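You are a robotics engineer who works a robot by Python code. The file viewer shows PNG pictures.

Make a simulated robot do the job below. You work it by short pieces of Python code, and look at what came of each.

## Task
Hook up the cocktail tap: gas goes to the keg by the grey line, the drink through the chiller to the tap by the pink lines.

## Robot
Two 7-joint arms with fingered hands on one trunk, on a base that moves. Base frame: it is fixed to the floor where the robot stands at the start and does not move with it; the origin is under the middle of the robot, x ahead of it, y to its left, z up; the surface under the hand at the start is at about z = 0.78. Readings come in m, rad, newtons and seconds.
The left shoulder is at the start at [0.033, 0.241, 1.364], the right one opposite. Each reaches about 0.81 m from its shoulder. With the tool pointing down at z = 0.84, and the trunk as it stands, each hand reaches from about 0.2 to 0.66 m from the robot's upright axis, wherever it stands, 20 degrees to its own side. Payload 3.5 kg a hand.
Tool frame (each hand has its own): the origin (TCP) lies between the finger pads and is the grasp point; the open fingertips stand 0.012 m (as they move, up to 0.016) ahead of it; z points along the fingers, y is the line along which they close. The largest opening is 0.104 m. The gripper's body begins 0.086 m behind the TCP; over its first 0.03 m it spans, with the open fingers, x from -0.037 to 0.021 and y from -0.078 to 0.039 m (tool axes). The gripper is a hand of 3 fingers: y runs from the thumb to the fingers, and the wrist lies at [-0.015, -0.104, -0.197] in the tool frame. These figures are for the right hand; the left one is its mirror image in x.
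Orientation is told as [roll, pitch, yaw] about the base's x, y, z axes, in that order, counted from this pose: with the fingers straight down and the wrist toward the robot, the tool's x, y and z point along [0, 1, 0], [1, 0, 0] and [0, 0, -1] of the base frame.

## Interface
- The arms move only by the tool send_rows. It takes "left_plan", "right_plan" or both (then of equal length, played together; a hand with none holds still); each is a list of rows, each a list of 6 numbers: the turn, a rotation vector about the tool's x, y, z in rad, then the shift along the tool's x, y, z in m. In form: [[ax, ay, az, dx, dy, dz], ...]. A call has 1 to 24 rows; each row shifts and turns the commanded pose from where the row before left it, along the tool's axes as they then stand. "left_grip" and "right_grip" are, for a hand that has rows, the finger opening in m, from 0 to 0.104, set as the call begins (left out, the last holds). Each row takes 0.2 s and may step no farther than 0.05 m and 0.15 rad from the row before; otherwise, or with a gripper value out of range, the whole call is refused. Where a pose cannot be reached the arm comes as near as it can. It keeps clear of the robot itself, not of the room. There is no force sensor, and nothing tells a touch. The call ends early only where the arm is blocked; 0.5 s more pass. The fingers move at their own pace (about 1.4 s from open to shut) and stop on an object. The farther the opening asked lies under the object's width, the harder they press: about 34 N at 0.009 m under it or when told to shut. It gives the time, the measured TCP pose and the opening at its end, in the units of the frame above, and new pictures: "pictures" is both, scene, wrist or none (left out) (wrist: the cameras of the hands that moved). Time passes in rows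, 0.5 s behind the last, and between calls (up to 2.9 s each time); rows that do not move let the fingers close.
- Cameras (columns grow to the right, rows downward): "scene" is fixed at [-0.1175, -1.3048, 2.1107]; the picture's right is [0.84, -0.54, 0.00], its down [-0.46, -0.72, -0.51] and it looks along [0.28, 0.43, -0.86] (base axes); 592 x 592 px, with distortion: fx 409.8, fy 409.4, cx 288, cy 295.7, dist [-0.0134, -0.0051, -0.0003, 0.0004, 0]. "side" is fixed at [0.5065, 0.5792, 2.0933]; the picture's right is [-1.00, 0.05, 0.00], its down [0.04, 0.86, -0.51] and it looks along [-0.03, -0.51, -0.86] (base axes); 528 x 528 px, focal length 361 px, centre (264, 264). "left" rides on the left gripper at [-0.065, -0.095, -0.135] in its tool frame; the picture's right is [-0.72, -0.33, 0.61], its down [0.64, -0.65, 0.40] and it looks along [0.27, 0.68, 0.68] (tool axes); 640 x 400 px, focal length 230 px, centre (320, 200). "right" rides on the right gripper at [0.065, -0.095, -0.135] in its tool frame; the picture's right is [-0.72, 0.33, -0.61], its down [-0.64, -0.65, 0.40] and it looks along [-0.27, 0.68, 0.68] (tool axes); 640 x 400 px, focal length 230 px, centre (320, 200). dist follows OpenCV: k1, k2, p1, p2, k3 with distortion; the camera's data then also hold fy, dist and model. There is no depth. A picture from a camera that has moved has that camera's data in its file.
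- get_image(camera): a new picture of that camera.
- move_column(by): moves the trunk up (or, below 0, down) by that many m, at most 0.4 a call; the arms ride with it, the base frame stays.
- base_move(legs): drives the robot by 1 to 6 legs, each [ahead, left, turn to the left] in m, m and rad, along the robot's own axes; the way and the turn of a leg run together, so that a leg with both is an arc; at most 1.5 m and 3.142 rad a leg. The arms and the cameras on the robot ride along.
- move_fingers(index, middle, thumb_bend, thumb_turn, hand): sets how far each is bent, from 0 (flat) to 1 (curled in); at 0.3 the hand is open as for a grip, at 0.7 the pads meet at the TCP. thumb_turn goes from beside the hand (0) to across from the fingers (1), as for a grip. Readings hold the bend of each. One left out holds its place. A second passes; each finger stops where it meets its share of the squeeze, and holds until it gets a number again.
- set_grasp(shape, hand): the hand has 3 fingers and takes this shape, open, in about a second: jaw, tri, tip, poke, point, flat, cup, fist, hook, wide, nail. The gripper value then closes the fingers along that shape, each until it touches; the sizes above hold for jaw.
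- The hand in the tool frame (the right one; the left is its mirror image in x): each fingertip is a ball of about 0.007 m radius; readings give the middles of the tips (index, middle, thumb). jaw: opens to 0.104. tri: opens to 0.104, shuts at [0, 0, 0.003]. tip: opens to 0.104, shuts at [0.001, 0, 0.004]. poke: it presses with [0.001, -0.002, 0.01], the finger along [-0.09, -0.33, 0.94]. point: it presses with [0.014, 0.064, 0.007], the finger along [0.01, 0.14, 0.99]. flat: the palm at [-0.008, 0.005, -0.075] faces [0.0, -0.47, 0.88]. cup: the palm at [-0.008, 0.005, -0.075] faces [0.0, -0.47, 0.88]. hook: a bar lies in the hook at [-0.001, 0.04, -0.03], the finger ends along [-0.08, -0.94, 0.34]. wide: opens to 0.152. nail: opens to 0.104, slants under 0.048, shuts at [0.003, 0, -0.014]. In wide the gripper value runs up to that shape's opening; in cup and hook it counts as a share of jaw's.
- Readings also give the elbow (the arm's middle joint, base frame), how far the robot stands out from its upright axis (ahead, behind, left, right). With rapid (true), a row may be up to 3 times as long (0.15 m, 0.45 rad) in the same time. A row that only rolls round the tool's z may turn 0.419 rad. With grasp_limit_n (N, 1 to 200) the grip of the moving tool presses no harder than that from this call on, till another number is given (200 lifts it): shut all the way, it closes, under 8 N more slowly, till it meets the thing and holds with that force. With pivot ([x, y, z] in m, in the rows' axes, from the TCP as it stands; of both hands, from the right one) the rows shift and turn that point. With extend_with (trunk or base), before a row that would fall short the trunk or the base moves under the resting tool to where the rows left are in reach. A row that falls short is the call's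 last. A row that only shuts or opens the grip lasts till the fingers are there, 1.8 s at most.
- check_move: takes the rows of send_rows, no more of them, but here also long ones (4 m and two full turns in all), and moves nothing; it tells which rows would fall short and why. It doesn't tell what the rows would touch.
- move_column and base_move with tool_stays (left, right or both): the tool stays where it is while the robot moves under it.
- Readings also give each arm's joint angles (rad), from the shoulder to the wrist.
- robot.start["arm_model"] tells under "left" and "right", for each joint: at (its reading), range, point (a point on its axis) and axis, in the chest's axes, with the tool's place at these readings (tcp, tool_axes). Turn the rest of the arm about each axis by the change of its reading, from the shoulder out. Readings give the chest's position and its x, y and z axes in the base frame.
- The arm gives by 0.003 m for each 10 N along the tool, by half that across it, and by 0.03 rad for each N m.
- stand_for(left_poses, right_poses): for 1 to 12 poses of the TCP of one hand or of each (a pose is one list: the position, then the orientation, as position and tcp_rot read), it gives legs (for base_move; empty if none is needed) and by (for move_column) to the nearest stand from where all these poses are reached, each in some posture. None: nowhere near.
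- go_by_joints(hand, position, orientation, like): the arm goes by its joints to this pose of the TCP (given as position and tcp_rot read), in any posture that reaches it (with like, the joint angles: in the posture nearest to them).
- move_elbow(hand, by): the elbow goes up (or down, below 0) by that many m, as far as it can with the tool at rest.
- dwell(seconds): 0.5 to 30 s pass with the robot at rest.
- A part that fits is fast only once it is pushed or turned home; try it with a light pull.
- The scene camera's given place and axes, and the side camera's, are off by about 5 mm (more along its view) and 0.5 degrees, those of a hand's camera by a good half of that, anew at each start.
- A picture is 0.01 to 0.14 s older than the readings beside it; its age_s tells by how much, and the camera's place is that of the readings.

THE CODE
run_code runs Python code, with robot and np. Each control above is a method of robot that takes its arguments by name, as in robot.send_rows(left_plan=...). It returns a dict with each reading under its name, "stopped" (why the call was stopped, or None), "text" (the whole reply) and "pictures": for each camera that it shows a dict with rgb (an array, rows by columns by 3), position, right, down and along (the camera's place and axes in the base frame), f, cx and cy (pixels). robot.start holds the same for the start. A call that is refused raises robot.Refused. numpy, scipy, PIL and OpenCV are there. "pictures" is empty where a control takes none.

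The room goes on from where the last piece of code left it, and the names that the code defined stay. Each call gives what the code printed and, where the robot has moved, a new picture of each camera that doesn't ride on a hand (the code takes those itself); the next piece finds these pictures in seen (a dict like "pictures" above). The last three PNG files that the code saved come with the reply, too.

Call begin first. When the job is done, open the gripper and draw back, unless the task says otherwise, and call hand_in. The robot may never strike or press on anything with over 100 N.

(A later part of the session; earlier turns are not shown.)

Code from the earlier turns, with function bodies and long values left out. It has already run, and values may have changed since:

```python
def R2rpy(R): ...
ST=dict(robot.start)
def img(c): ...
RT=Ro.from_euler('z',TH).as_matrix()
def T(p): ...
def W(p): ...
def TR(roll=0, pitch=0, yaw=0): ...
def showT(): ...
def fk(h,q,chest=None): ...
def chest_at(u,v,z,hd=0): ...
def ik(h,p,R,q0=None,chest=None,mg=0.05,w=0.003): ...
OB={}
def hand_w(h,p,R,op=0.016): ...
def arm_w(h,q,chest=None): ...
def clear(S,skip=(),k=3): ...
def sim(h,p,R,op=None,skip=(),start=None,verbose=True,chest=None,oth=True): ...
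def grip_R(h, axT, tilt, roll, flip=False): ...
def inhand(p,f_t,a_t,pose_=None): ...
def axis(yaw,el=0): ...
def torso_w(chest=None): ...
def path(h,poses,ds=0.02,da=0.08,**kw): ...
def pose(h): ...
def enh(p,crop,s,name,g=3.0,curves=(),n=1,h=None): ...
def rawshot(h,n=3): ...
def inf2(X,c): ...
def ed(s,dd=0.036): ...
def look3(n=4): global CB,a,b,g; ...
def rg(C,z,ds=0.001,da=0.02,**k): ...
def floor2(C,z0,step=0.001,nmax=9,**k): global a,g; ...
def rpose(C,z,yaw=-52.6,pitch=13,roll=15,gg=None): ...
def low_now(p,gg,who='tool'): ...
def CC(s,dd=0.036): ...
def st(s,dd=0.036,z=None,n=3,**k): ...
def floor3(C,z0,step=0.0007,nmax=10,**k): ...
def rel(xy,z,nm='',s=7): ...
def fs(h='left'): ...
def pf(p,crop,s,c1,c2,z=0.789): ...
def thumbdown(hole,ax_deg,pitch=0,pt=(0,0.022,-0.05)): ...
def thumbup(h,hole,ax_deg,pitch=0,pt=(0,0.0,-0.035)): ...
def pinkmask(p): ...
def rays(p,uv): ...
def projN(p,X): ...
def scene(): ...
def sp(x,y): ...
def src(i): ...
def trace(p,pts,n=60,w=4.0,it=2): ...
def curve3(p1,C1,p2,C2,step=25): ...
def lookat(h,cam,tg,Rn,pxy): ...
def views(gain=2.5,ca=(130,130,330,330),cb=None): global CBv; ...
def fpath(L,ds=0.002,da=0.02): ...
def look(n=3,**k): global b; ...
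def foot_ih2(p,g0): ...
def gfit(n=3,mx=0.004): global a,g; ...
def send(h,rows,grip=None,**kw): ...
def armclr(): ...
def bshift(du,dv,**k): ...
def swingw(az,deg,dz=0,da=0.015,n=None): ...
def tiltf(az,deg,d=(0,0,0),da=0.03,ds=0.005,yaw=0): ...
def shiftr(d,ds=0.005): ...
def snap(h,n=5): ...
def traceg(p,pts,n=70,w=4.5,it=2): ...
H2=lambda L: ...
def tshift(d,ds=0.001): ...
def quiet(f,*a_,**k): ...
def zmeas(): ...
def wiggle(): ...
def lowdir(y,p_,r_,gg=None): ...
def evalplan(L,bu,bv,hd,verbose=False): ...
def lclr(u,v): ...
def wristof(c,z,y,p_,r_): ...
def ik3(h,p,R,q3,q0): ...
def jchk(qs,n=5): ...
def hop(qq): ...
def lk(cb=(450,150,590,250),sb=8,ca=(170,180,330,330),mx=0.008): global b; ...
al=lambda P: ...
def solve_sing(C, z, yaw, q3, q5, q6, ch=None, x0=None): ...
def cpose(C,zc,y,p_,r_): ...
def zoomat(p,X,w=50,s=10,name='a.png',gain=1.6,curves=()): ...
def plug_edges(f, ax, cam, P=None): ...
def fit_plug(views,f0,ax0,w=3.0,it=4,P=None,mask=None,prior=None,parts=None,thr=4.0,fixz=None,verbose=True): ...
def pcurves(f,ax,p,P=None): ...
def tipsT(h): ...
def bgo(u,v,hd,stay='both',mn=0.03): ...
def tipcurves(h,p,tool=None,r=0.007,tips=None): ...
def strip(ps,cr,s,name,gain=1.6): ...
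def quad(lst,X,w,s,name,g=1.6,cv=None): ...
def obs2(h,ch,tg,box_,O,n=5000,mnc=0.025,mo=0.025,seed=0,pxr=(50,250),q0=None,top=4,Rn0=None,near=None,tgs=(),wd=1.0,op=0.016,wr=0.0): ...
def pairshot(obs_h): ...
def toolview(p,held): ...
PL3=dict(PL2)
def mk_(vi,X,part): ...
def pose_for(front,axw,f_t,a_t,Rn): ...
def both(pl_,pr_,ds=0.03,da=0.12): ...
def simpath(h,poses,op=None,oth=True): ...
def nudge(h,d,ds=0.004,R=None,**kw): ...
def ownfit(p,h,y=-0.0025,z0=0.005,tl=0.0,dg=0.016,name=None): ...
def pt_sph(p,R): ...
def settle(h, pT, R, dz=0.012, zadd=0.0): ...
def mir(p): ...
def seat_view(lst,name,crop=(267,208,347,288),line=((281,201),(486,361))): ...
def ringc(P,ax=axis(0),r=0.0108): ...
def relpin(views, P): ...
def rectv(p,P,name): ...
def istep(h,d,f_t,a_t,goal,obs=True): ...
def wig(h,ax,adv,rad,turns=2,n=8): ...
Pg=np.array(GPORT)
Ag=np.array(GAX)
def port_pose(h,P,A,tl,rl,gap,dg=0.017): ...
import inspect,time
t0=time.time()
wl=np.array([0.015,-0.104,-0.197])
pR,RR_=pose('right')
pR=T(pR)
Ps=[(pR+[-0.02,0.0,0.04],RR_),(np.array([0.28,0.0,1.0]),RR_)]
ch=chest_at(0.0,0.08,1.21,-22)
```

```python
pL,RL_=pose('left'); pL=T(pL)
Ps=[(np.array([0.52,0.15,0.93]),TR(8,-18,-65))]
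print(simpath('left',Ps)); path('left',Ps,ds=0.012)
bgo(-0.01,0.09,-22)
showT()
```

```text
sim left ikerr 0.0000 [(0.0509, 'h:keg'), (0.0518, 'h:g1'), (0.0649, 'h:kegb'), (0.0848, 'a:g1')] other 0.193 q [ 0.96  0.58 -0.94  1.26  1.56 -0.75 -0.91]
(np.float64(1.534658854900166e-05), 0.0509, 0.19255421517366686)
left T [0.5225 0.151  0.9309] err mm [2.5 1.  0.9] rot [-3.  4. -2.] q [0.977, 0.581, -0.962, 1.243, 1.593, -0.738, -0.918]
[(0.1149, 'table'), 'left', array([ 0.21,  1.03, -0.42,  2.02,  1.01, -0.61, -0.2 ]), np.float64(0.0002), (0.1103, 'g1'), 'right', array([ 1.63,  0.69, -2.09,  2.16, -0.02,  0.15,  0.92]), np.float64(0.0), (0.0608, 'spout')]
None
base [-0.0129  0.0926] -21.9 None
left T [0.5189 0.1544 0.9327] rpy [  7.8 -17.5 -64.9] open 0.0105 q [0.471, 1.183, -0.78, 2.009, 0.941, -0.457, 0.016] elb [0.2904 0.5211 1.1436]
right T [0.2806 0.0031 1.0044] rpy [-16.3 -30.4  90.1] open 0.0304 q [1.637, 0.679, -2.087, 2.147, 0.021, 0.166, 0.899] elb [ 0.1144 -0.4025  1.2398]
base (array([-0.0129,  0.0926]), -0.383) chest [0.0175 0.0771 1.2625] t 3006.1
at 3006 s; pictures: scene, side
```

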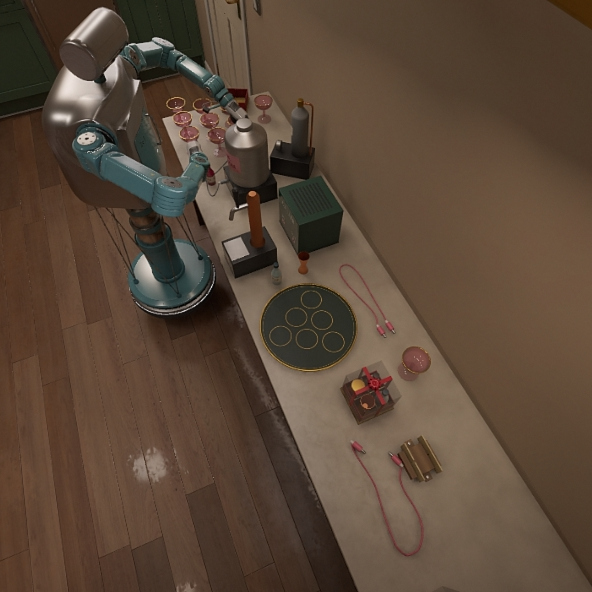

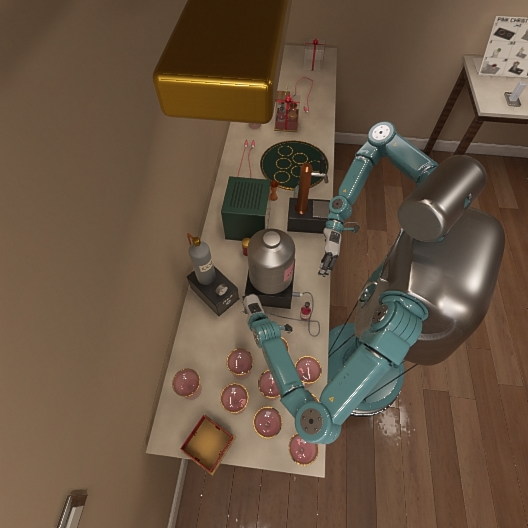

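```python
ch=(np.array(ST['chest position']),np.array(ST['chest axes']).T)
for pos,Rr_ in [((0.32,0.13,1.05),grip_R('left',axis(20),0,60)),((0.32,0.13,1.05),grip_R('left',axis(0),0,45)),((0.30,0.10,1.1),grip_R('left',axis(10),0,60)),((0.34,0.15,1.02),grip_R('left',axis(20),0,40))]:
    print(pos,np.degrees(R2rpy(RT.T@Rr_)).round(0)); simpath('left',[(pos,Rr_)])
```

```text
(0.32, 0.13, 1.05) [  0. -60. -70.]
sim left ikerr 0.0001 [(0.0602, 'h:keg'), (0.0636, 'h:g1'), (0.0932, 'h:kegn'), (0.1102, 'a:g2')] other 0.084 q [-0.86  1.12  0.05  2.47  0.54  0.42  0.09]
(0.32, 0.13, 1.05) [  0. -45. -90.]
sim left ikerr 0.0005 [(0.0575, 'h:keg'), (0.0649, 'h:g1'), (0.0905, 'h:kegn'), (0.1222, 'a:g1')] other 0.082 q [-0.56  1.03  0.24  2.42  2.22 -0.62 -1.31]
(0.3, 0.1, 1.1) [ -0. -60. -80.]
sim left ikerr 0.0147 [(0.0519, 'h:keg'), (0.0688, 'h:g1'), (0.0849, 'h:kegn'), (0.1221, 'a:g1')] other 0.070 q [-0.65  1.37 -0.05  2.51  0.69  0.46  0.13]
(0.34, 0.15, 1.02) [  0. -40. -70.]
sim left ikerr 0.0049 [(0.061, 'h:g1'), (0.0621, 'h:keg'), (0.0951, 'h:kegn'), (0.1147, 'h:bottle')] other 0.101 q [-1.05  1.26  0.39  2.51  0.57  0.09  0.28]
at 3006 s; pictures: none, as the robot has not moved
```

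```python
pL1=np.array([0.36,0.13,1.04]); RL1=grip_R('left',axis(-30),0,50); print(np.degrees(R2rpy(RT.T@RL1)))
E,c_,po,qL1=sim('left',W(pL1),RL1)
O=np.vstack([hand_w('left',W(pL1),RL1,0.011),arm_w('left',qL1)])
tgp=pL1+T(RL1@[0.025,-0.0025,0.003])
res=obs2('right',ch,tgp,[(0.22,0.42),(-0.02,0.12),(0.92,1.16)],O,n=3000,top=6,tgs=[pL1+T(RL1@[0.0,-0.0025,0.012])],op=0.03)
```

```text
[   0.  -50. -120.]
sim left ikerr 0.0002 [(0.0592, 'h:keg'), (0.0669, 'h:g1'), (0.0922, 'h:kegn'), (0.1201, 'a:g1')] other 0.100 q [ 0.27  0.96 -0.34  1.84  2.46 -1.3  -1.5 ]
0.1 cam [0.304 0.053 1.036] tcp [0.4315 0.1024 1.149 ] [-89. -58. 112.] [ 90. 245.] [ 0.45  0.06 -0.94  1.84 -0.36  0.15  0.12] (0.0278, 'keg')
0.109 cam [0.295 0.051 1.04 ] tcp [0.4033 0.1306 1.1552] [-94. -37. 112.] [ 95. 236.] [ 0.6   0.15 -1.14  1.96 -0.76 -0.04  0.25] (0.06, 'keg')
0.109 cam [0.293 0.078 0.986] tcp [0.3608 0.0846 1.1498] [-136.  -51.  143.] [ 98. 287.] [ 1.22  0.08 -2.1   1.68 -1.77 -1.54  1.64] (0.0498, 'keg')
0.113 cam [0.292 0.057 1.001] tcp [0.3655 0.1007 1.1563] [-120.  -37.  120.] [ 97. 213.] [ 1.24  0.16 -2.01  1.87 -1.65 -1.22  1.25] (0.0608, 'keg')
0.115 cam [0.272 0.087 1.023] tcp [0.3983 0.0948 1.1468] [-97. -57. 101.] [117. 272.] [ 1.07  0.16 -1.8   1.94 -1.35 -1.14  1.26] (0.0435, 'keg')
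0.116 cam [0.279 0.062 1.038] tcp [0.4038 0.1204 1.15  ] [-87. -56. 113.] [111. 321.] [ 0.44  0.1  -1.01  1.92 -0.45  0.09  0.19] (0.0514, 'keg')
[2375, 139, 110, 11, 0]
at 3006 s; pictures: none, as the robot has not moved
```

```python
Rn0=pose('right')[1]
for pL1,RL1 in [(np.array([0.33,0.12,1.0]),grip_R('left',axis(-30),0,45)),(np.array([0.30,0.08,1.0]),grip_R('left',axis(-30),0,45)),(np.array([0.27,0.08,0.98]),grip_R('left',axis(-40),0,50))]:
    E,c_,po,qL1=sim('left',W(pL1),RL1)
    O=np.vstack([hand_w('left',W(pL1),RL1,0.011),arm_w('left',qL1)])
    tgp=pL1+T(RL1@[0.025,-0.0025,0.003])
    res=obs2('right',ch,tgp,[(0.15,0.40),(-0.12,0.08),(0.92,1.16)],O,n=3000,top=4,tgs=[pL1+T(RL1@[0.0,-0.0025,0.012])],op=0.03,Rn0=Rn0,wr=0.06)
```

```text
sim left ikerr 0.0002 [(0.0553, 'h:keg'), (0.0611, 'h:g1'), (0.0881, 'h:bottle'), (0.0883, 'h:kegn')] other 0.072 q [ 0.22  0.99 -0.43  1.93  2.37 -1.18 -1.54]
0.108 cam [0.25  0.072 0.984] tcp [0.3753 0.0864 1.1084] [-110.  -71.  131.] [123. 349.] [ 0.16  0.08 -0.92  1.81  0.02  0.51 -0.29] (0.0416, 'keg')
0.104 cam [0.281 0.049 0.946] tcp [0.3356 0.0784 1.1117] [-132.  -43.  143.] [104. 245.] [ 1.24  0.1  -2.24  1.64 -1.88 -1.58  1.65] (0.0273, 'bottle')
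0.141 cam [0.241 0.02  0.986] tcp [0.3499 0.0827 1.1112] [-98. -55. 126.] [ 98. 287.] [ 0.34  0.3  -1.02  1.95 -0.11  0.41 -0.17] (0.0473, 'keg')
0.2 cam [ 0.293 -0.032  1.128] tcp [0.3957 0.1116 1.1122] [-18. -43.  90.] [128. 312.] [ 1.63  0.3  -1.79  1.76  0.19  0.24  1.03] (0.0266, 'kegn')
[2520, 311, 283, 5, 0]
sim left ikerr 0.0002 [(0.0399, 'h:keg'), (0.0643, 'h:g1'), (0.0729, 'h:kegn'), (0.0748, 'h:bottle')] other 0.024 q [ 0.27  0.95 -0.56  2.03  2.29 -1.03 -1.48]
0.128 cam [ 0.223 -0.003  1.038] tcp [0.3737 0.0704 1.0983] [-48. -59.  85.] [111. 321.] [ 0.63  0.44 -1.17  2.12 -0.48 -0.14  0.73] (0.03, 'keg')
0.067 cam [0.281 0.049 0.946] tcp [0.2814 0.0496 1.1229] [-154.  -33.  137.] [104. 245.] [ 0.29  0.17 -1.16  1.58  0.1   1.29 -1.22] (0.0261, 'bottle')
0.162 cam [ 0.223 -0.046  1.058] tcp [0.3447 0.0718 1.1115] [-51. -51. 104.] [110. 318.] [ 0.96  0.57 -1.36  2.13 -0.15  0.06  0.62] (0.0453, 'keg')
0.064 cam [0.342 0.04  0.942] tcp [ 0.3043 -0.0066  1.1088] [-177.  -28.  159.] [253.  77.] [ 0.47 -0.02 -1.1   1.09  0.18  1.89 -0.98] (0.0261, 'plugB')
[2380, 257, 226, 4, 0]
sim left ikerr 0.0002 [(0.0447, 'h:keg'), (0.0547, 'h:bottle'), (0.0595, 'h:g1'), (0.0721, 'h:g2')] other 0.023 q [ 0.27  0.83 -0.61  1.91  2.3  -1.23 -1.58]
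0.112 cam [ 0.223 -0.003  1.038] tcp [0.3785 0.0831 1.0484] [-18. -53.  65.] [111. 321.] [ 0.89  0.46 -1.41  2.04 -0.31 -0.24  0.98] (0.0363, 'keg')
0.085 cam [0.217 0.021 0.958] tcp [0.3231 0.0496 1.0969] [-117.  -63.  140.] [101. 308.] [ 1.2   0.31 -2.19  1.88 -1.81 -1.43  1.9 ] (0.0557, 'keg')
0.125 cam [ 0.202 -0.025  1.   ] tcp [0.3098 0.0761 1.0986] [-78. -56. 124.] [ 74. 345.] [ 0.57  0.53 -1.2   2.07 -0.02  0.35  0.1 ] (0.0755, 'keg')
0.098 cam [0.22  0.003 0.942] tcp [0.3165 0.0349 1.087 ] [-137.  -66.  173.] [122. 309.] [ 0.5   0.42 -1.3   1.7   0.43  1.06 -0.32] (0.0571, 'keg')
[2360, 256, 208, 4, 0]
at 3006 s; pictures: none, as the robot has not moved
```

```python
RL1=grip_R('left',axis(-40),0,50); pL1=np.array([0.27,0.08,0.98])
Ps=[(np.array([0.46,0.16,1.03]),grip_R('left',axis(0),0,30)),(np.array([0.36,0.16,1.12]),grip_R('left',axis(-30),0,40)),(np.array([0.28,0.15,1.20]),grip_R('left',axis(-40),0,55))]
print(simpath('left',Ps))
```

```text
sim left ikerr 0.0002 [(0.0669, 'h:keg'), (0.0781, 'h:g1'), (0.0999, 'h:kegn'), (0.1378, 'a:g1')] other 0.183 q [ 0.23  1.23 -0.29  1.96  2.21 -0.81 -1.16]
sim left ikerr 0.0000 [(0.0763, 'h:keg'), (0.1093, 'h:kegn'), (0.1403, 'h:g1'), (0.1955, 'a:g5')] other 0.144 q [ 0.36  1.18 -0.22  2.02  2.51 -1.27 -1.26]
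sim left ikerr 0.0000 [(0.1388, 'h:keg'), (0.1546, 'h:kegn'), (0.1834, 'a:g5'), (0.1925, 'a:g7')] other 0.145 q [ 0.3   1.13 -0.1   2.22  2.77 -1.23 -1.21]
(np.float64(0.00019877787954659956), 0.0669, 0.1441816338636183)
at 3006 s; pictures: none, as the robot has not moved
```

```python
Ps=[(np.array([0.46,0.16,1.03]),grip_R('left',axis(0),0,30)),(np.array([0.36,0.16,1.12]),grip_R('left',axis(-20),0,40)),(np.array([0.30,0.15,1.17]),grip_R('left',axis(-25),0,45))]
print(simpath('left',Ps))
path('left',Ps,ds=0.02)
pr=snap('right',3); pl=rawshot('left',3); print(ST['left_opening'])
strip([pl,pr],(0,0,640,400),1.3,'c.png')
zoomat(img('side'),(0.35,0.1,0.85),70,7,'b.png',gain=1.3)
```

```text
sim left ikerr 0.0002 [(0.0669, 'h:keg'), (0.0781, 'h:g1'), (0.0999, 'h:kegn'), (0.1378, 'a:g1')] other 0.183 q [ 0.23  1.23 -0.29  1.96  2.21 -0.81 -1.16]
sim left ikerr 0.0000 [(0.0767, 'h:keg'), (0.1097, 'h:kegn'), (0.1402, 'h:g1'), (0.1987, 'a:g1')] other 0.143 q [ 0.03  1.28  0.03  2.14  2.54 -1.05 -1.28]
sim left ikerr 0.0000 [(0.1373, 'h:keg'), (0.1538, 'h:kegn'), (0.2207, 'a:g7'), (0.2208, 'a:g5')] other 0.143 q [-0.09  1.25  0.25  2.33  2.61 -1.04 -1.17]
(np.float64(0.00019877787954659956), 0.0669, 0.14279107292811763)
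left T [0.3005 0.1492 1.1667] err mm [ 0.5 -0.8 -3.3] rot [-2.  2.  1.] q [-0.126, 1.312, 0.246, 2.328, 2.676, -0.993, -1.246]
131 right [ 0.1766 -0.1404  1.0536]
0.0105
b.png (225, 239, 365, 379) 7
at 3014 s; pictures: scene, side, c.png, b.png
```

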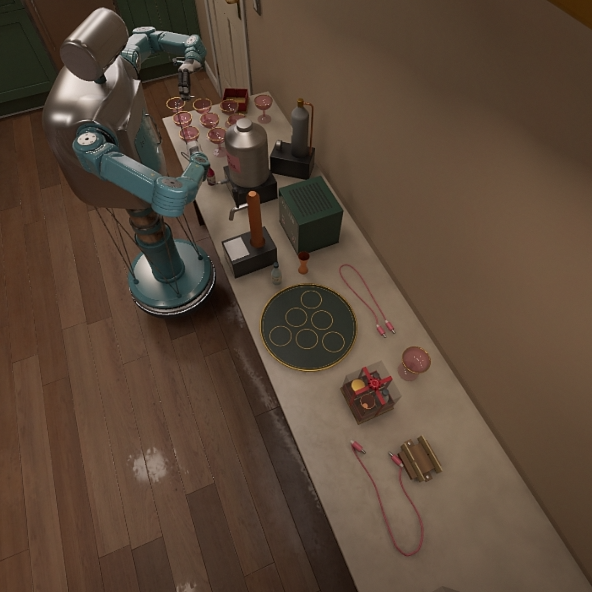

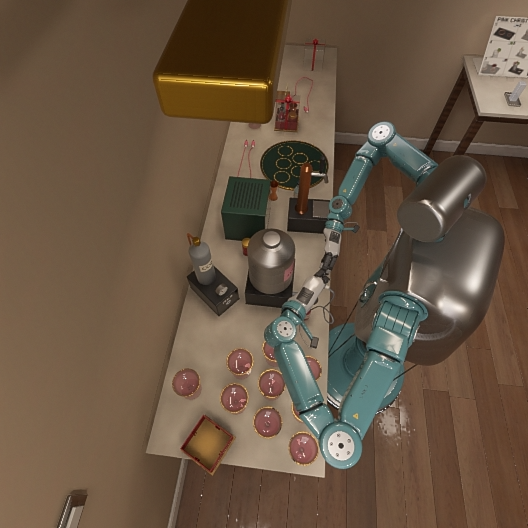

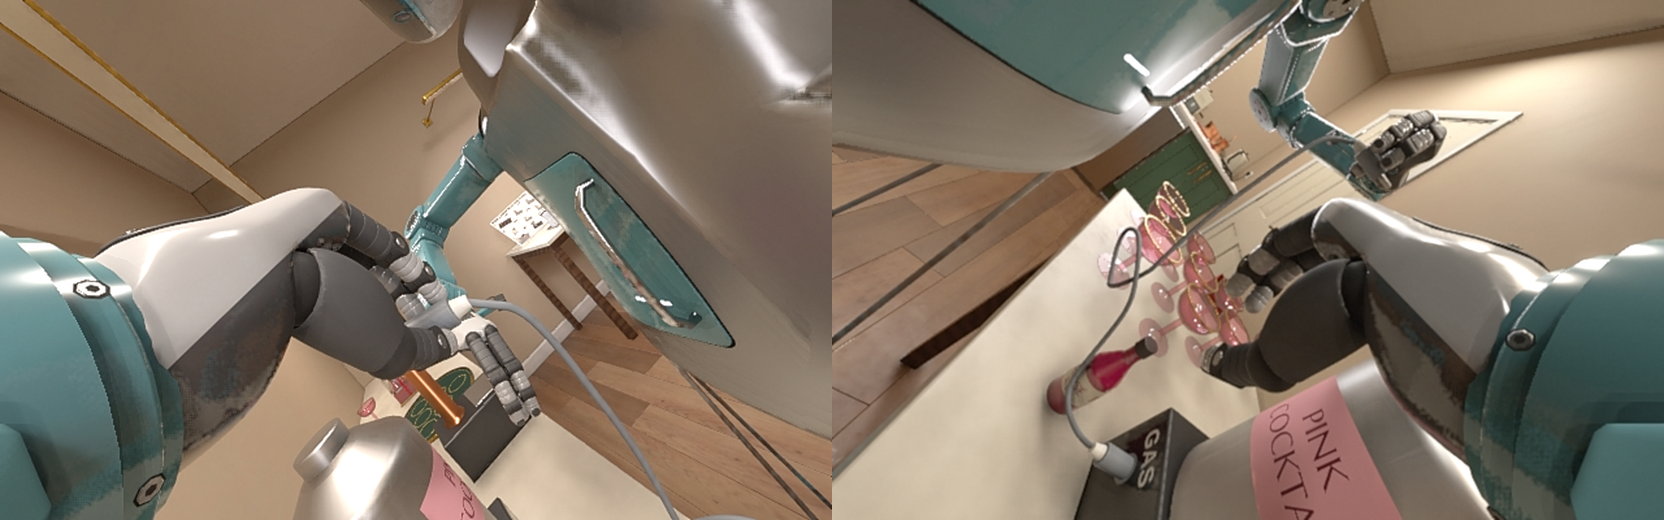

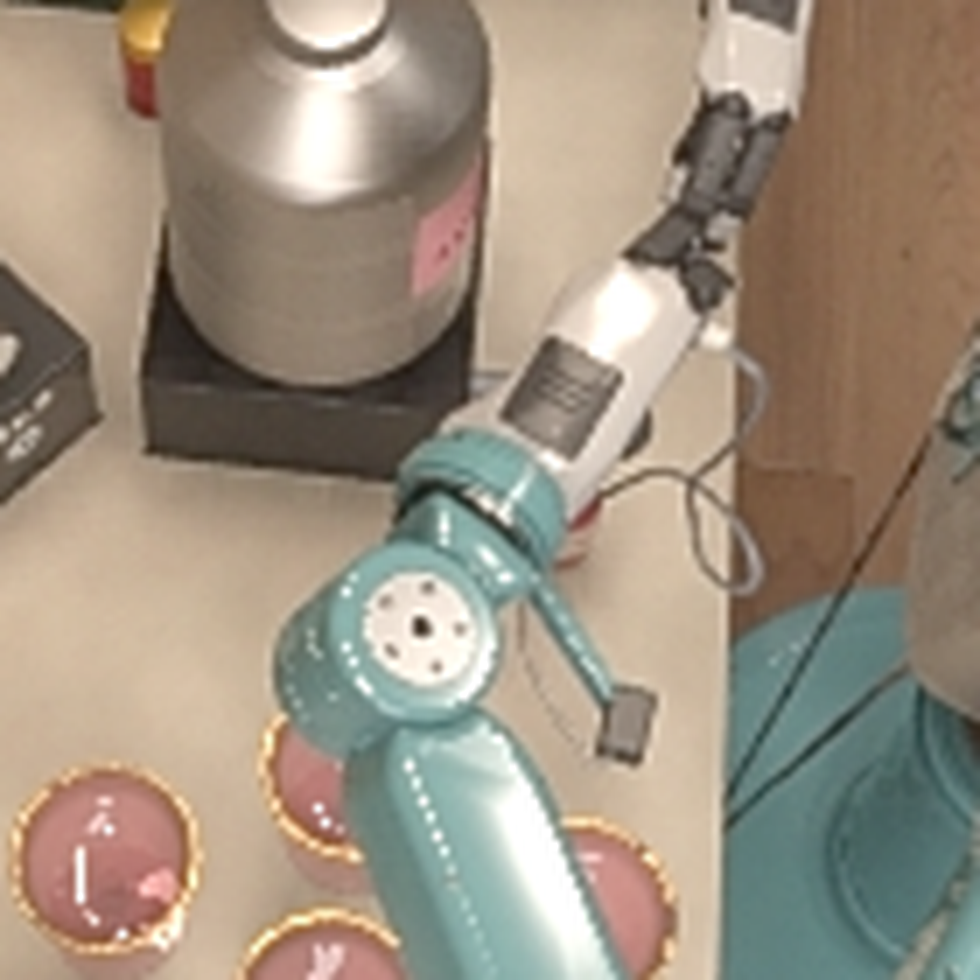

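```python
Ps=[(np.array([0.32,0.15,1.24]),grip_R('left',axis(-20),0,50)),(np.array([0.33,0.15,1.30]),grip_R('left',axis(-15),0,55))]
r_=simpath('left',Ps); print(r_)
if r_[0]<0.003:
    path('left',Ps[:1],ds=0.015); p1=snap('right',2)
    path('left',Ps[1:],ds=0.012); p2=snap('right',2); print(ST['left_opening'])
    strip([p1,p2],(120,0,480,400),2,'c.png')
```

```text
sim left ikerr 0.0000 [(0.1802, 'h:keg'), (0.1809, 'h:kegn'), (0.2409, 'a:g7'), (0.2413, 'a:g5')] other 0.174 q [-0.05  1.33  0.38  2.29  2.8  -0.95 -1.11]
sim left ikerr 0.0000 [(0.2128, 'h:kegn'), (0.2203, 'h:keg'), (0.2502, 'a:g5'), (0.2506, 'a:g7')] other 0.225 q [ 0.01  1.35  0.49  2.29  2.86 -0.86 -0.99]
(np.float64(3.007363860838627e-05), 0.1802, 0.1743857146069202)
left T [0.3206 0.1497 1.238 ] err mm [ 0.6 -0.3 -2. ] rot [ 2.  0. -2.] q [0.168, 1.114, 0.295, 2.297, 2.56, -1.059, -0.855]
132 right [ 0.1766 -0.1403  1.0536]
left T [0.3288 0.1492 1.2979] err mm [-1.2 -0.8 -2.1] rot [-2.  2. -0.] q [0.321, 1.061, 0.346, 2.295, 2.517, -0.995, -0.637]
133 right [ 0.1766 -0.1403  1.0536]
0.0104
at 3020 s; pictures: scene, side, c.png
```

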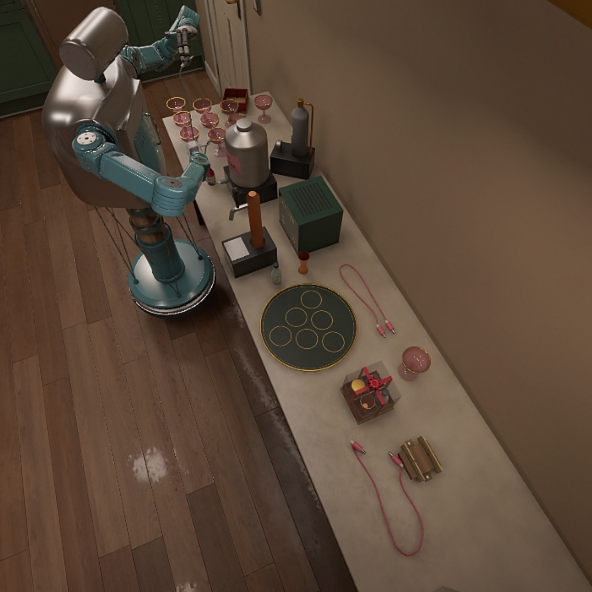

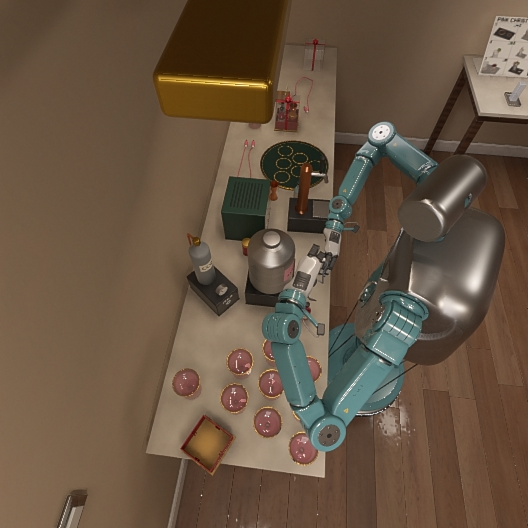

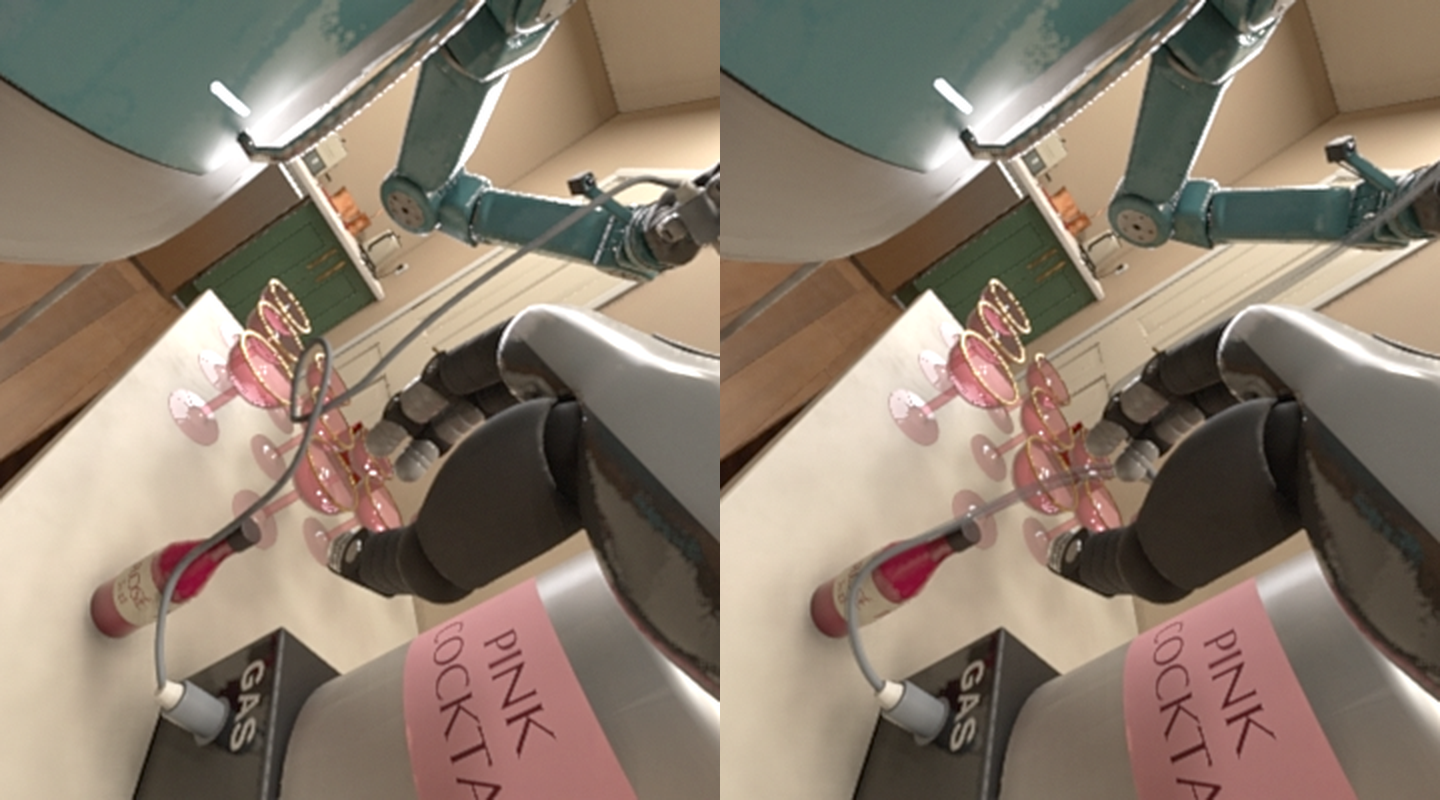

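```python
Rn0=pose('right')[1]; SOL=[]
for pL1,RL1 in [(np.array([0.38,0.10,1.25]),grip_R('left',axis(-25),0,55)),(np.array([0.36,0.08,1.25]),grip_R('left',axis(-40),0,50))]:
    E,c_,po,qL1=sim('left',W(pL1),RL1)
    O=np.vstack([hand_w('left',W(pL1),RL1,0.011),arm_w('left',qL1)])
    tgp=pL1+T(RL1@[0.025,-0.0025,0.003])
    res=obs2('right',ch,tgp,[(0.28,0.48),(-0.08,0.08),(1.17,1.36)],O,n=3000,top=5,tgs=[pL1+T(RL1@[0.0,-0.0025,0.012])],op=0.03,Rn0=Rn0,wr=0.06); SOL.append((pL1,RL1,res))
```

```text
sim left ikerr 0.0000 [(0.1446, 'h:kegn'), (0.1448, 'a:g5'), (0.1515, 'a:g6'), (0.154, 'a:g3')] other 0.198 q [ 0.66  0.84 -0.12  1.99  2.41 -1.2  -0.81]
0.054 cam [0.399 0.039 1.223] tcp [0.5164 0.1694 1.2531] [ -7. -64.  75.] [243.  86.] [ 1.6  -0.04 -1.54  1.16  0.38  0.44  1.12] (0.0729, 'kegn')
0.086 cam [0.41  0.004 1.261] tcp [0.5042 0.1471 1.214 ] [-11. -34.  88.] [227. 103.] [ 1.98 -0.15 -1.95  0.95  0.19  0.75  1.55] (0.1081, 'kegn')
0.088 cam [0.399 0.007 1.28 ] tcp [0.5254 0.1251 1.2379] [-21. -30.  82.] [174. 100.] [ 2.14 -0.08 -2.01  1.17  0.23  0.45  1.52] (0.1187, 'kegn')
0.057 cam [0.383 0.035 1.242] tcp [0.4937 0.1537 1.3137] [-42. -71. 106.] [180. 233.] [ 1.48  0.03 -1.31  1.35  0.34  0.37  0.87] (0.065, 'spout')
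0.062 cam [0.379 0.032 1.256] tcp [0.545  0.0917 1.2384] [-10. -45.  49.] [142.  93.] [ 1.85  0.14 -1.68  1.54  0.4  -0.28  1.27] (0.0959, 'spout')
[2180, 1329, 1210, 5, 0]
sim left ikerr 0.0001 [(0.1409, 'h:kegn'), (0.1542, 'a:g3'), (0.157, 'a:g5'), (0.1603, 'h:keg')] other 0.179 q [ 0.88  0.68 -0.29  1.86  2.41 -1.43 -0.78]
0.072 cam [ 0.388 -0.004  1.271] tcp [0.4795 0.1124 1.1735] [ -1. -18.  79.] [222.  78.] [ 2.14 -0.16 -2.15  1.07  0.15  0.76  1.82] (0.0606, 'kegn')
0.058 cam [0.366 0.007 1.247] tcp [0.5262 0.0819 1.2345] [ -4. -49.  50.] [127.  57.] [ 1.75  0.23 -1.6   1.6   0.35 -0.18  1.27] (0.0631, 'spout')
0.072 cam [0.36  0.002 1.279] tcp [0.4854 0.0908 1.1902] [ -2. -22.  62.] [223. 137.] [ 2.3  -0.05 -2.22  1.4   0.37  0.37  1.82] (0.0625, 'kegn')
0.075 cam [0.355 0.009 1.292] tcp [0.5076 0.0922 1.2581] [-15. -37.  63.] [102. 202.] [ 2.2   0.12 -1.96  1.55  0.51  0.01  1.4 ] (0.1181, 'kegn')
0.079 cam [ 0.385 -0.016  1.245] tcp [0.4572 0.1186 1.1542] [ 16. -26.  71.] [259.  54.] [ 1.98 -0.1  -2.08  1.09  0.23  0.81  1.85] (0.0478, 'kegn')
[2060, 922, 796, 5, 0]
at 3020 s; pictures: none, as the robot has not moved
```

```python
pL1,RL1,res=SOL[1]; pO,RO,qO=res[3]
Ps=[(np.array([0.30,-0.04,1.10]),TR(-16,-32,85)),(np.array([0.36,-0.05,1.23]),TR(-15,-35,70)),(np.array([0.48,0.0,1.26]),RO),(pO,RO)]
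print(simpath('right',Ps))
```

```text
sim right ikerr 0.0000 [(0.0632, 'a:spout'), (0.0665, 'h:keg'), (0.0924, 'h:kegn'), (0.0972, 'h:spout')] other 0.204 q [ 1.97  0.82 -2.13  2.21  0.11  0.27  1.08]
sim right ikerr 0.0000 [(0.0718, 'h:keg'), (0.0779, 'h:kegn'), (0.0811, 'a:spout'), (0.1016, 'h:spout')] other 0.149 q [ 2.33  0.76 -2.12  2.15  0.3   0.18  1.37]
sim right ikerr 0.0000 [(0.0939, 'h:kegn'), (0.1334, 'h:keg'), (0.1434, 'a:spout'), (0.1637, 'h:spout')] other 0.141 q [ 2.23  0.4  -2.02  1.73  0.38  0.12  1.45]
sim right ikerr 0.0000 [(0.1098, 'h:kegn'), (0.1542, 'h:keg'), (0.167, 'a:kegn'), (0.1703, 'a:spout')] other 0.100 q [ 2.2   0.12 -1.96  1.55  0.43  0.02  1.49]
(np.float64(1.096147641849588e-05), 0.0632, 0.09995980749253966)
at 3020 s; pictures: none, as the robot has not moved
```

```python
print(OB['spout'])
path('right',Ps[:3],ds=0.025)
r_=simpath('left',[(pL1,RL1)]); print(r_)
path('left',[(pL1,RL1)],ds=0.015)
r_=simpath('right',[(pO,RO)]); print(r_)
if r_[2]>0.02:
    path('right',[(pO,RO)],ds=0.015)
    c1=pairshot('right')
    fA=np.array([0.0165,-0.0025,0.003]); aA=np.array([1,0,-0.05]); aA/=np.linalg.norm(aA)
    f_,a_=inhand(c1,fA,aA,c1['held'])
    enh(c1,(0,0,640,400),1.5,'a.png',g=1.5)
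    zoomat(c1,f_,80,6,'b.png',1.6,pcurves(f_,a_,c1,PL3))
```

```text
('b', array([ 0.315, -0.379,  1.115]), array([0.045, 0.013, 0.085]), np.float64(0.0))
right T [ 0.4789 -0.0012  1.2577] err mm [-1.1 -1.2 -2.3] rot [-2.  3.  1.] q [2.236, 0.407, -2.021, 1.733, 0.396, 0.12, 1.435]
sim left ikerr 0.0001 [(0.1411, 'h:kegn'), (0.1543, 'a:g3'), (0.157, 'a:g5'), (0.1606, 'a:g2')] other 0.083 q [ 0.88  0.68 -0.29  1.86  2.41 -1.43 -0.78]
(np.float64(5.646698308016964e-05), 0.1411, 0.08265513281726532)
left T [0.36   0.079  1.2476] err mm [-0.  -1.  -2.4] rot [ 0. -4. 12.] q [0.902, 0.749, -0.358, 1.866, 2.454, -1.372, -0.841]
sim right ikerr 0.0000 [(0.1081, 'h:kegn'), (0.1531, 'h:keg'), (0.167, 'a:kegn'), (0.1687, 'a:spout')] other 0.030 q [ 2.2   0.12 -1.96  1.55  0.44  0.02  1.47]
(np.float64(7.537255796860909e-06), 0.1081, 0.029833502899767037)
right T [0.507  0.0906 1.2571] err mm [-0.6 -1.7 -1. ] rot [-1.  2.  2.] q [2.196, 0.126, -1.962, 1.552, 0.449, 0.019, 1.463]
134 right [0.3501 0.005  1.2929]
b.png (7, 108, 167, 268) 6
at 3032 s; pictures: scene, side, a.png, b.png
```

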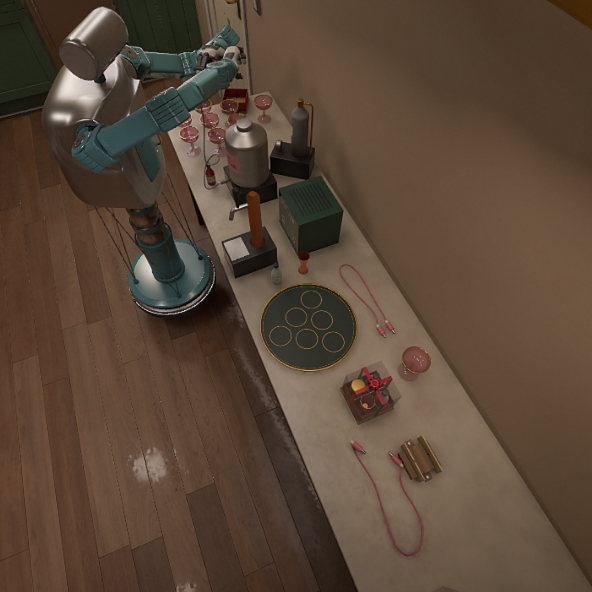

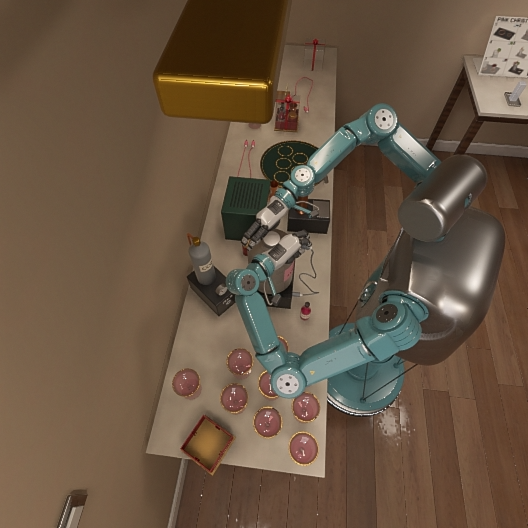

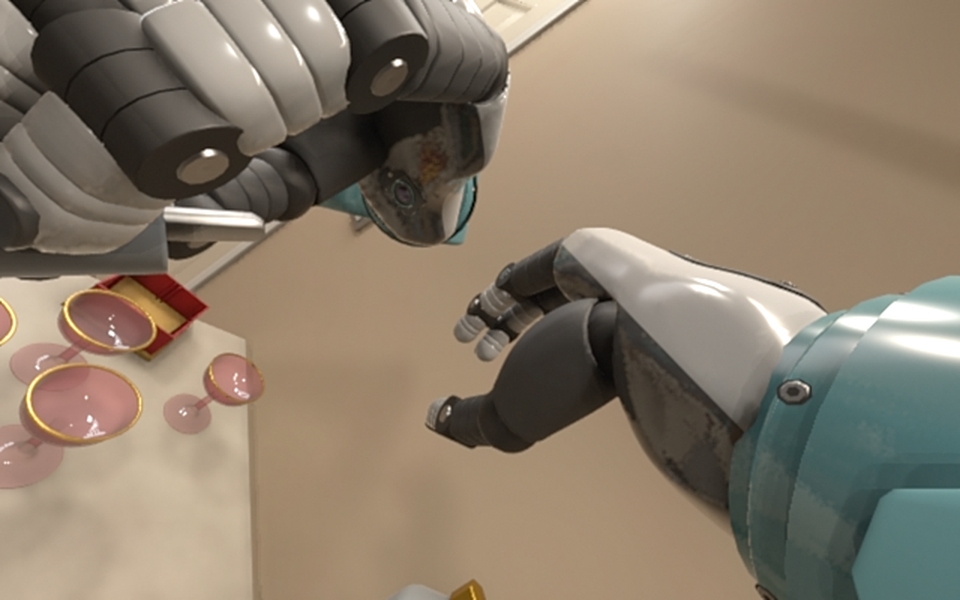

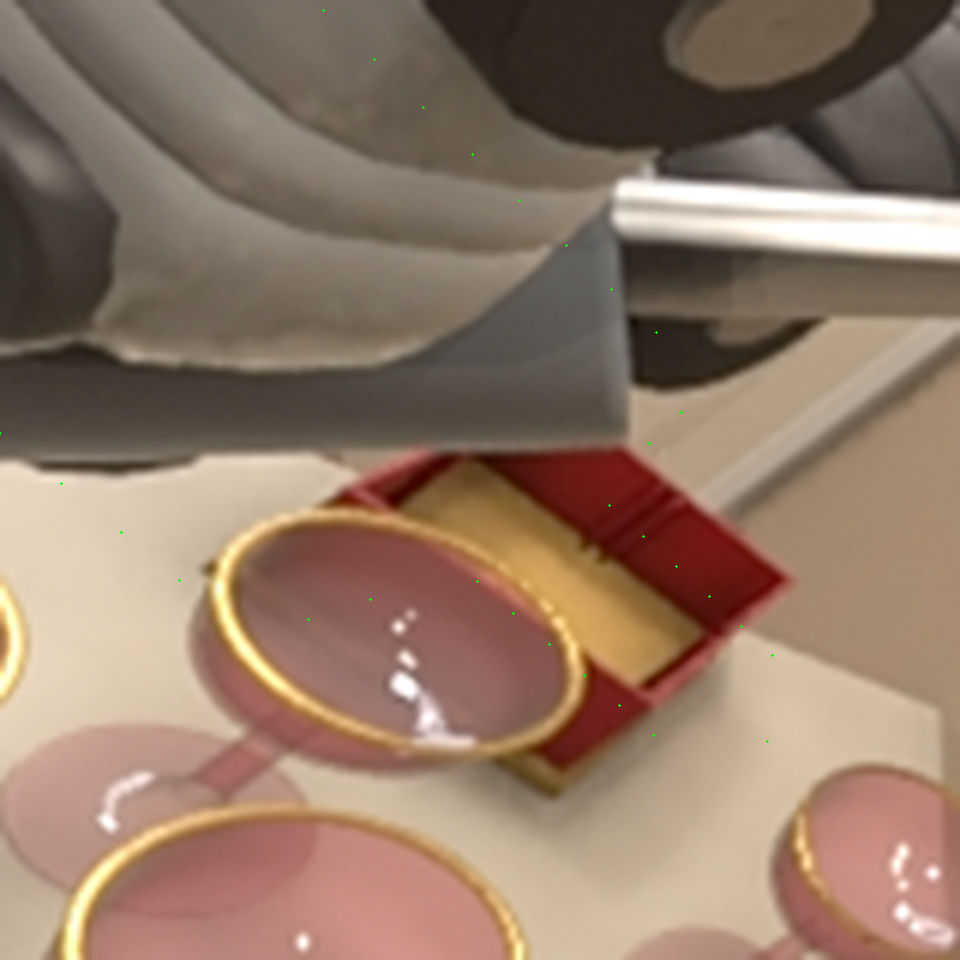

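```python
print(ST['left_opening'],ST['left_fingertips'])
t_,R_=c1['held']
tips=np.array(ST['left_fingertips'])
cv=pcurves(f_,a_,c1,PL3)+[[t_+R_@(tp+0.007*np.array([np.cos(a),0,np.sin(a)])) for a in np.linspace(0,6.28,30)] for tp in tips]
enh(c1,(0,0,320,300),3,'a.png',g=1.5,curves=cv)
strip([pl,c1['own']],(280,170,400,290),6,'b.png')
```

```text
0.0087 [[-0.0084, 0.0088, 0.0036], [0.0085, 0.012, 0.0049], [-0.0012, -0.0165, 0.0031]]
at 3032 s; pictures: a.png, b.png
```

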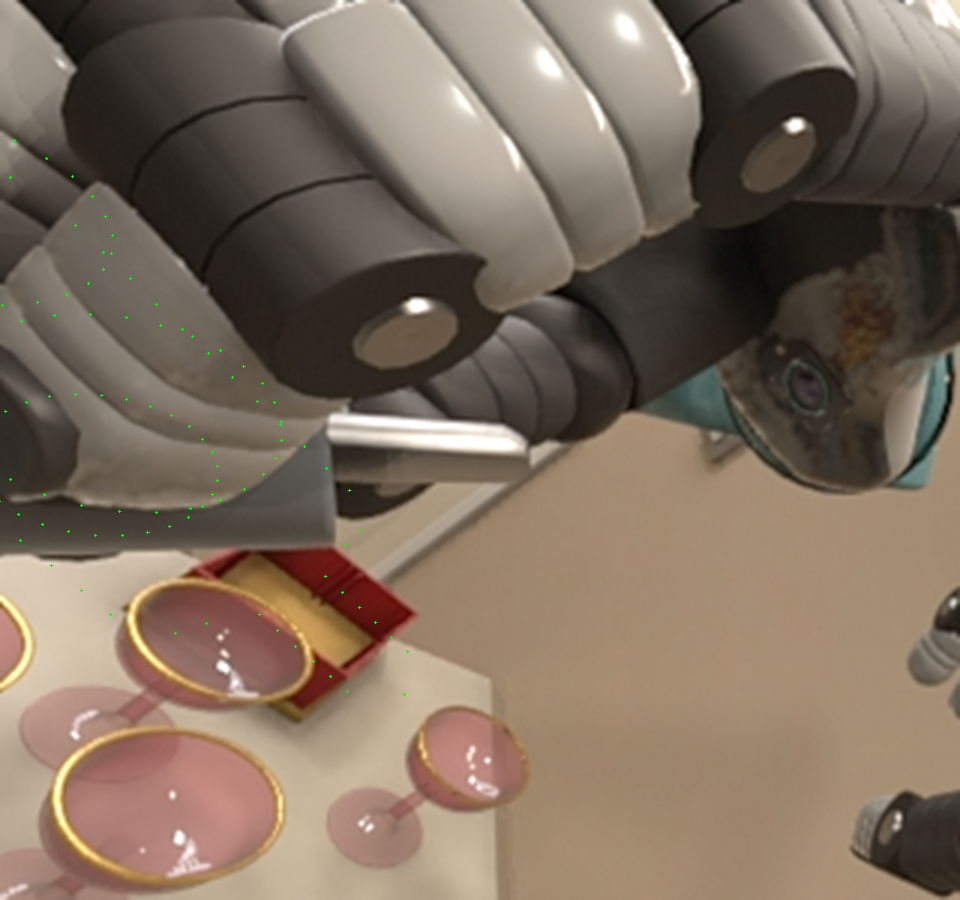

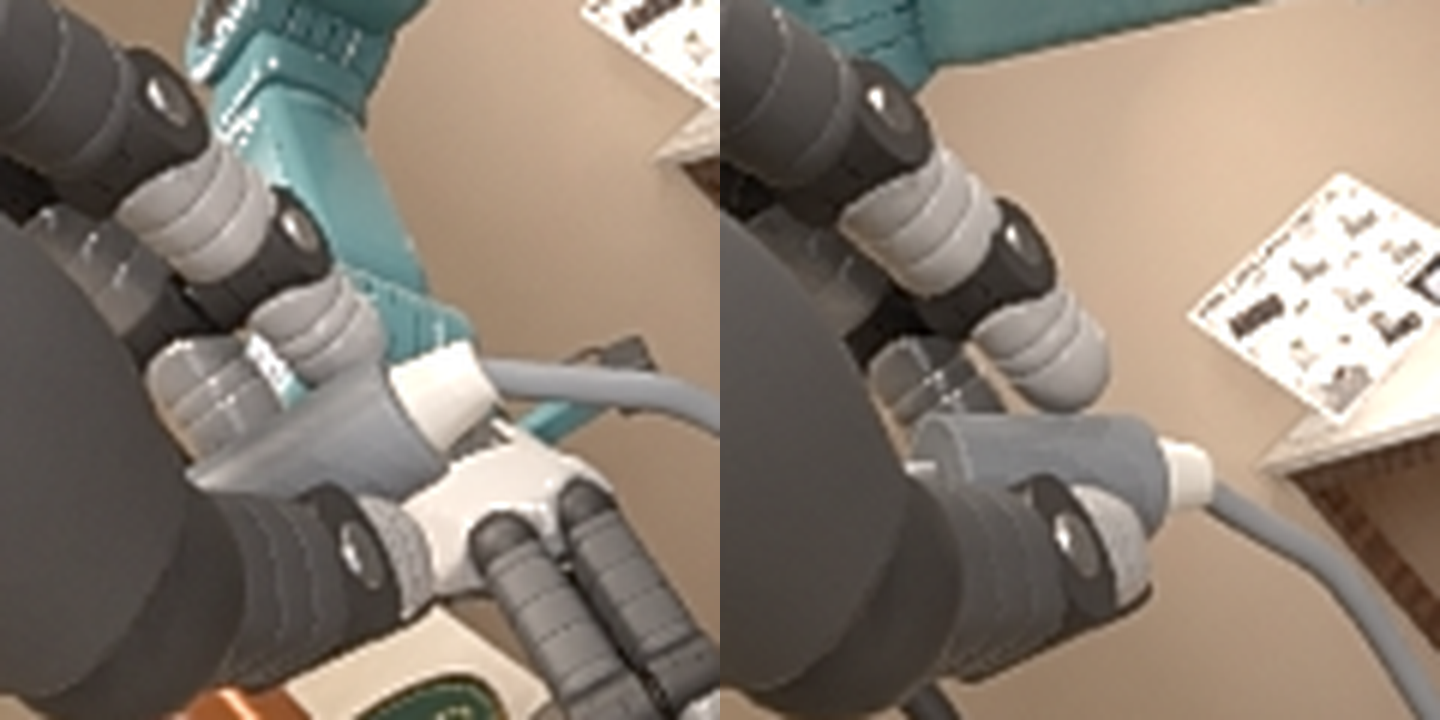

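```python
Ps=[(np.array([0.33,0.13,1.22]),grip_R('left',axis(-30),0,55)),(np.array([0.31,0.17,1.10]),grip_R('left',axis(-25),0,50)),(np.array([0.38,0.17,0.99]),grip_R('left',axis(-10),0,30)),(np.array([0.47,0.15,0.90]),grip_R('left',axis(0),-10,10)),(np.array([0.49,0.145,0.84]),grip_R('left',axis(0),-15,0))]
r_=simpath('left',Ps); print(r_)
if r_[0]<0.003 and r_[1]>0.015 and r_[2]>0.02:
    path('left',Ps,ds=0.03,da=0.1); print(ST['left_opening'],ST['left_fingertips'])
    pl2=rawshot('left',2); enh(pl2,(0,0,640,400),1.5,'a.png',g=1.5); strip([c1['own'],pl2],(280,170,400,290),6,'b.png')
```

```text
sim left ikerr 0.0000 [(0.1317, 'a:g5'), (0.1469, 'a:g7'), (0.1482, 'a:g6'), (0.151, 'h:kegn')] other 0.059 q [ 0.41  0.9   0.02  2.14  2.51 -1.24 -0.91]
sim left ikerr 0.0000 [(0.117, 'a:g5'), (0.1256, 'a:g7'), (0.1441, 'h:keg'), (0.1499, 'a:g6')] other 0.110 q [-0.12  0.82  0.26  2.18  2.36 -1.37 -1.17]
sim left ikerr 0.0000 [(0.0796, 'h:g1'), (0.0993, 'h:keg'), (0.1155, 'h:bottle'), (0.1223, 'a:g5')] other 0.187 q [-0.11  0.88  0.11  2.07  1.94 -1.18 -1.15]
sim left ikerr 0.0000 [(0.0363, 'h:g1'), (0.0526, 'h:keg'), (0.0653, 'h:kegb'), (0.0926, 'a:g0')] other 0.200 q [ 0.41  0.76 -0.34  1.64  1.56 -1.3  -0.91]
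sim left ikerr 0.0000 [(0.0373, 'h:kegb'), (0.044, 'h:keg'), (0.0442, 'h:g1'), (0.0463, 'h:table')] other 0.213 q [ 0.58  0.63 -0.51  1.32  1.42 -1.38 -0.93]
(np.float64(3.622409538489913e-05), 0.0363, 0.058646580965150456)
left T [0.4901 0.1421 0.8366] err mm [ 0.1 -2.9 -3.4] rot [-3.  2.  5.] q [0.616, 0.663, -0.597, 1.312, 1.485, -1.318, -0.93]
0.0087 [[-0.0084, 0.0088, 0.0036], [0.0085, 0.012, 0.0049], [0.0002, -0.0159, 0.0028]]
at 3037 s; pictures: scene, side, a.png, b.png
```

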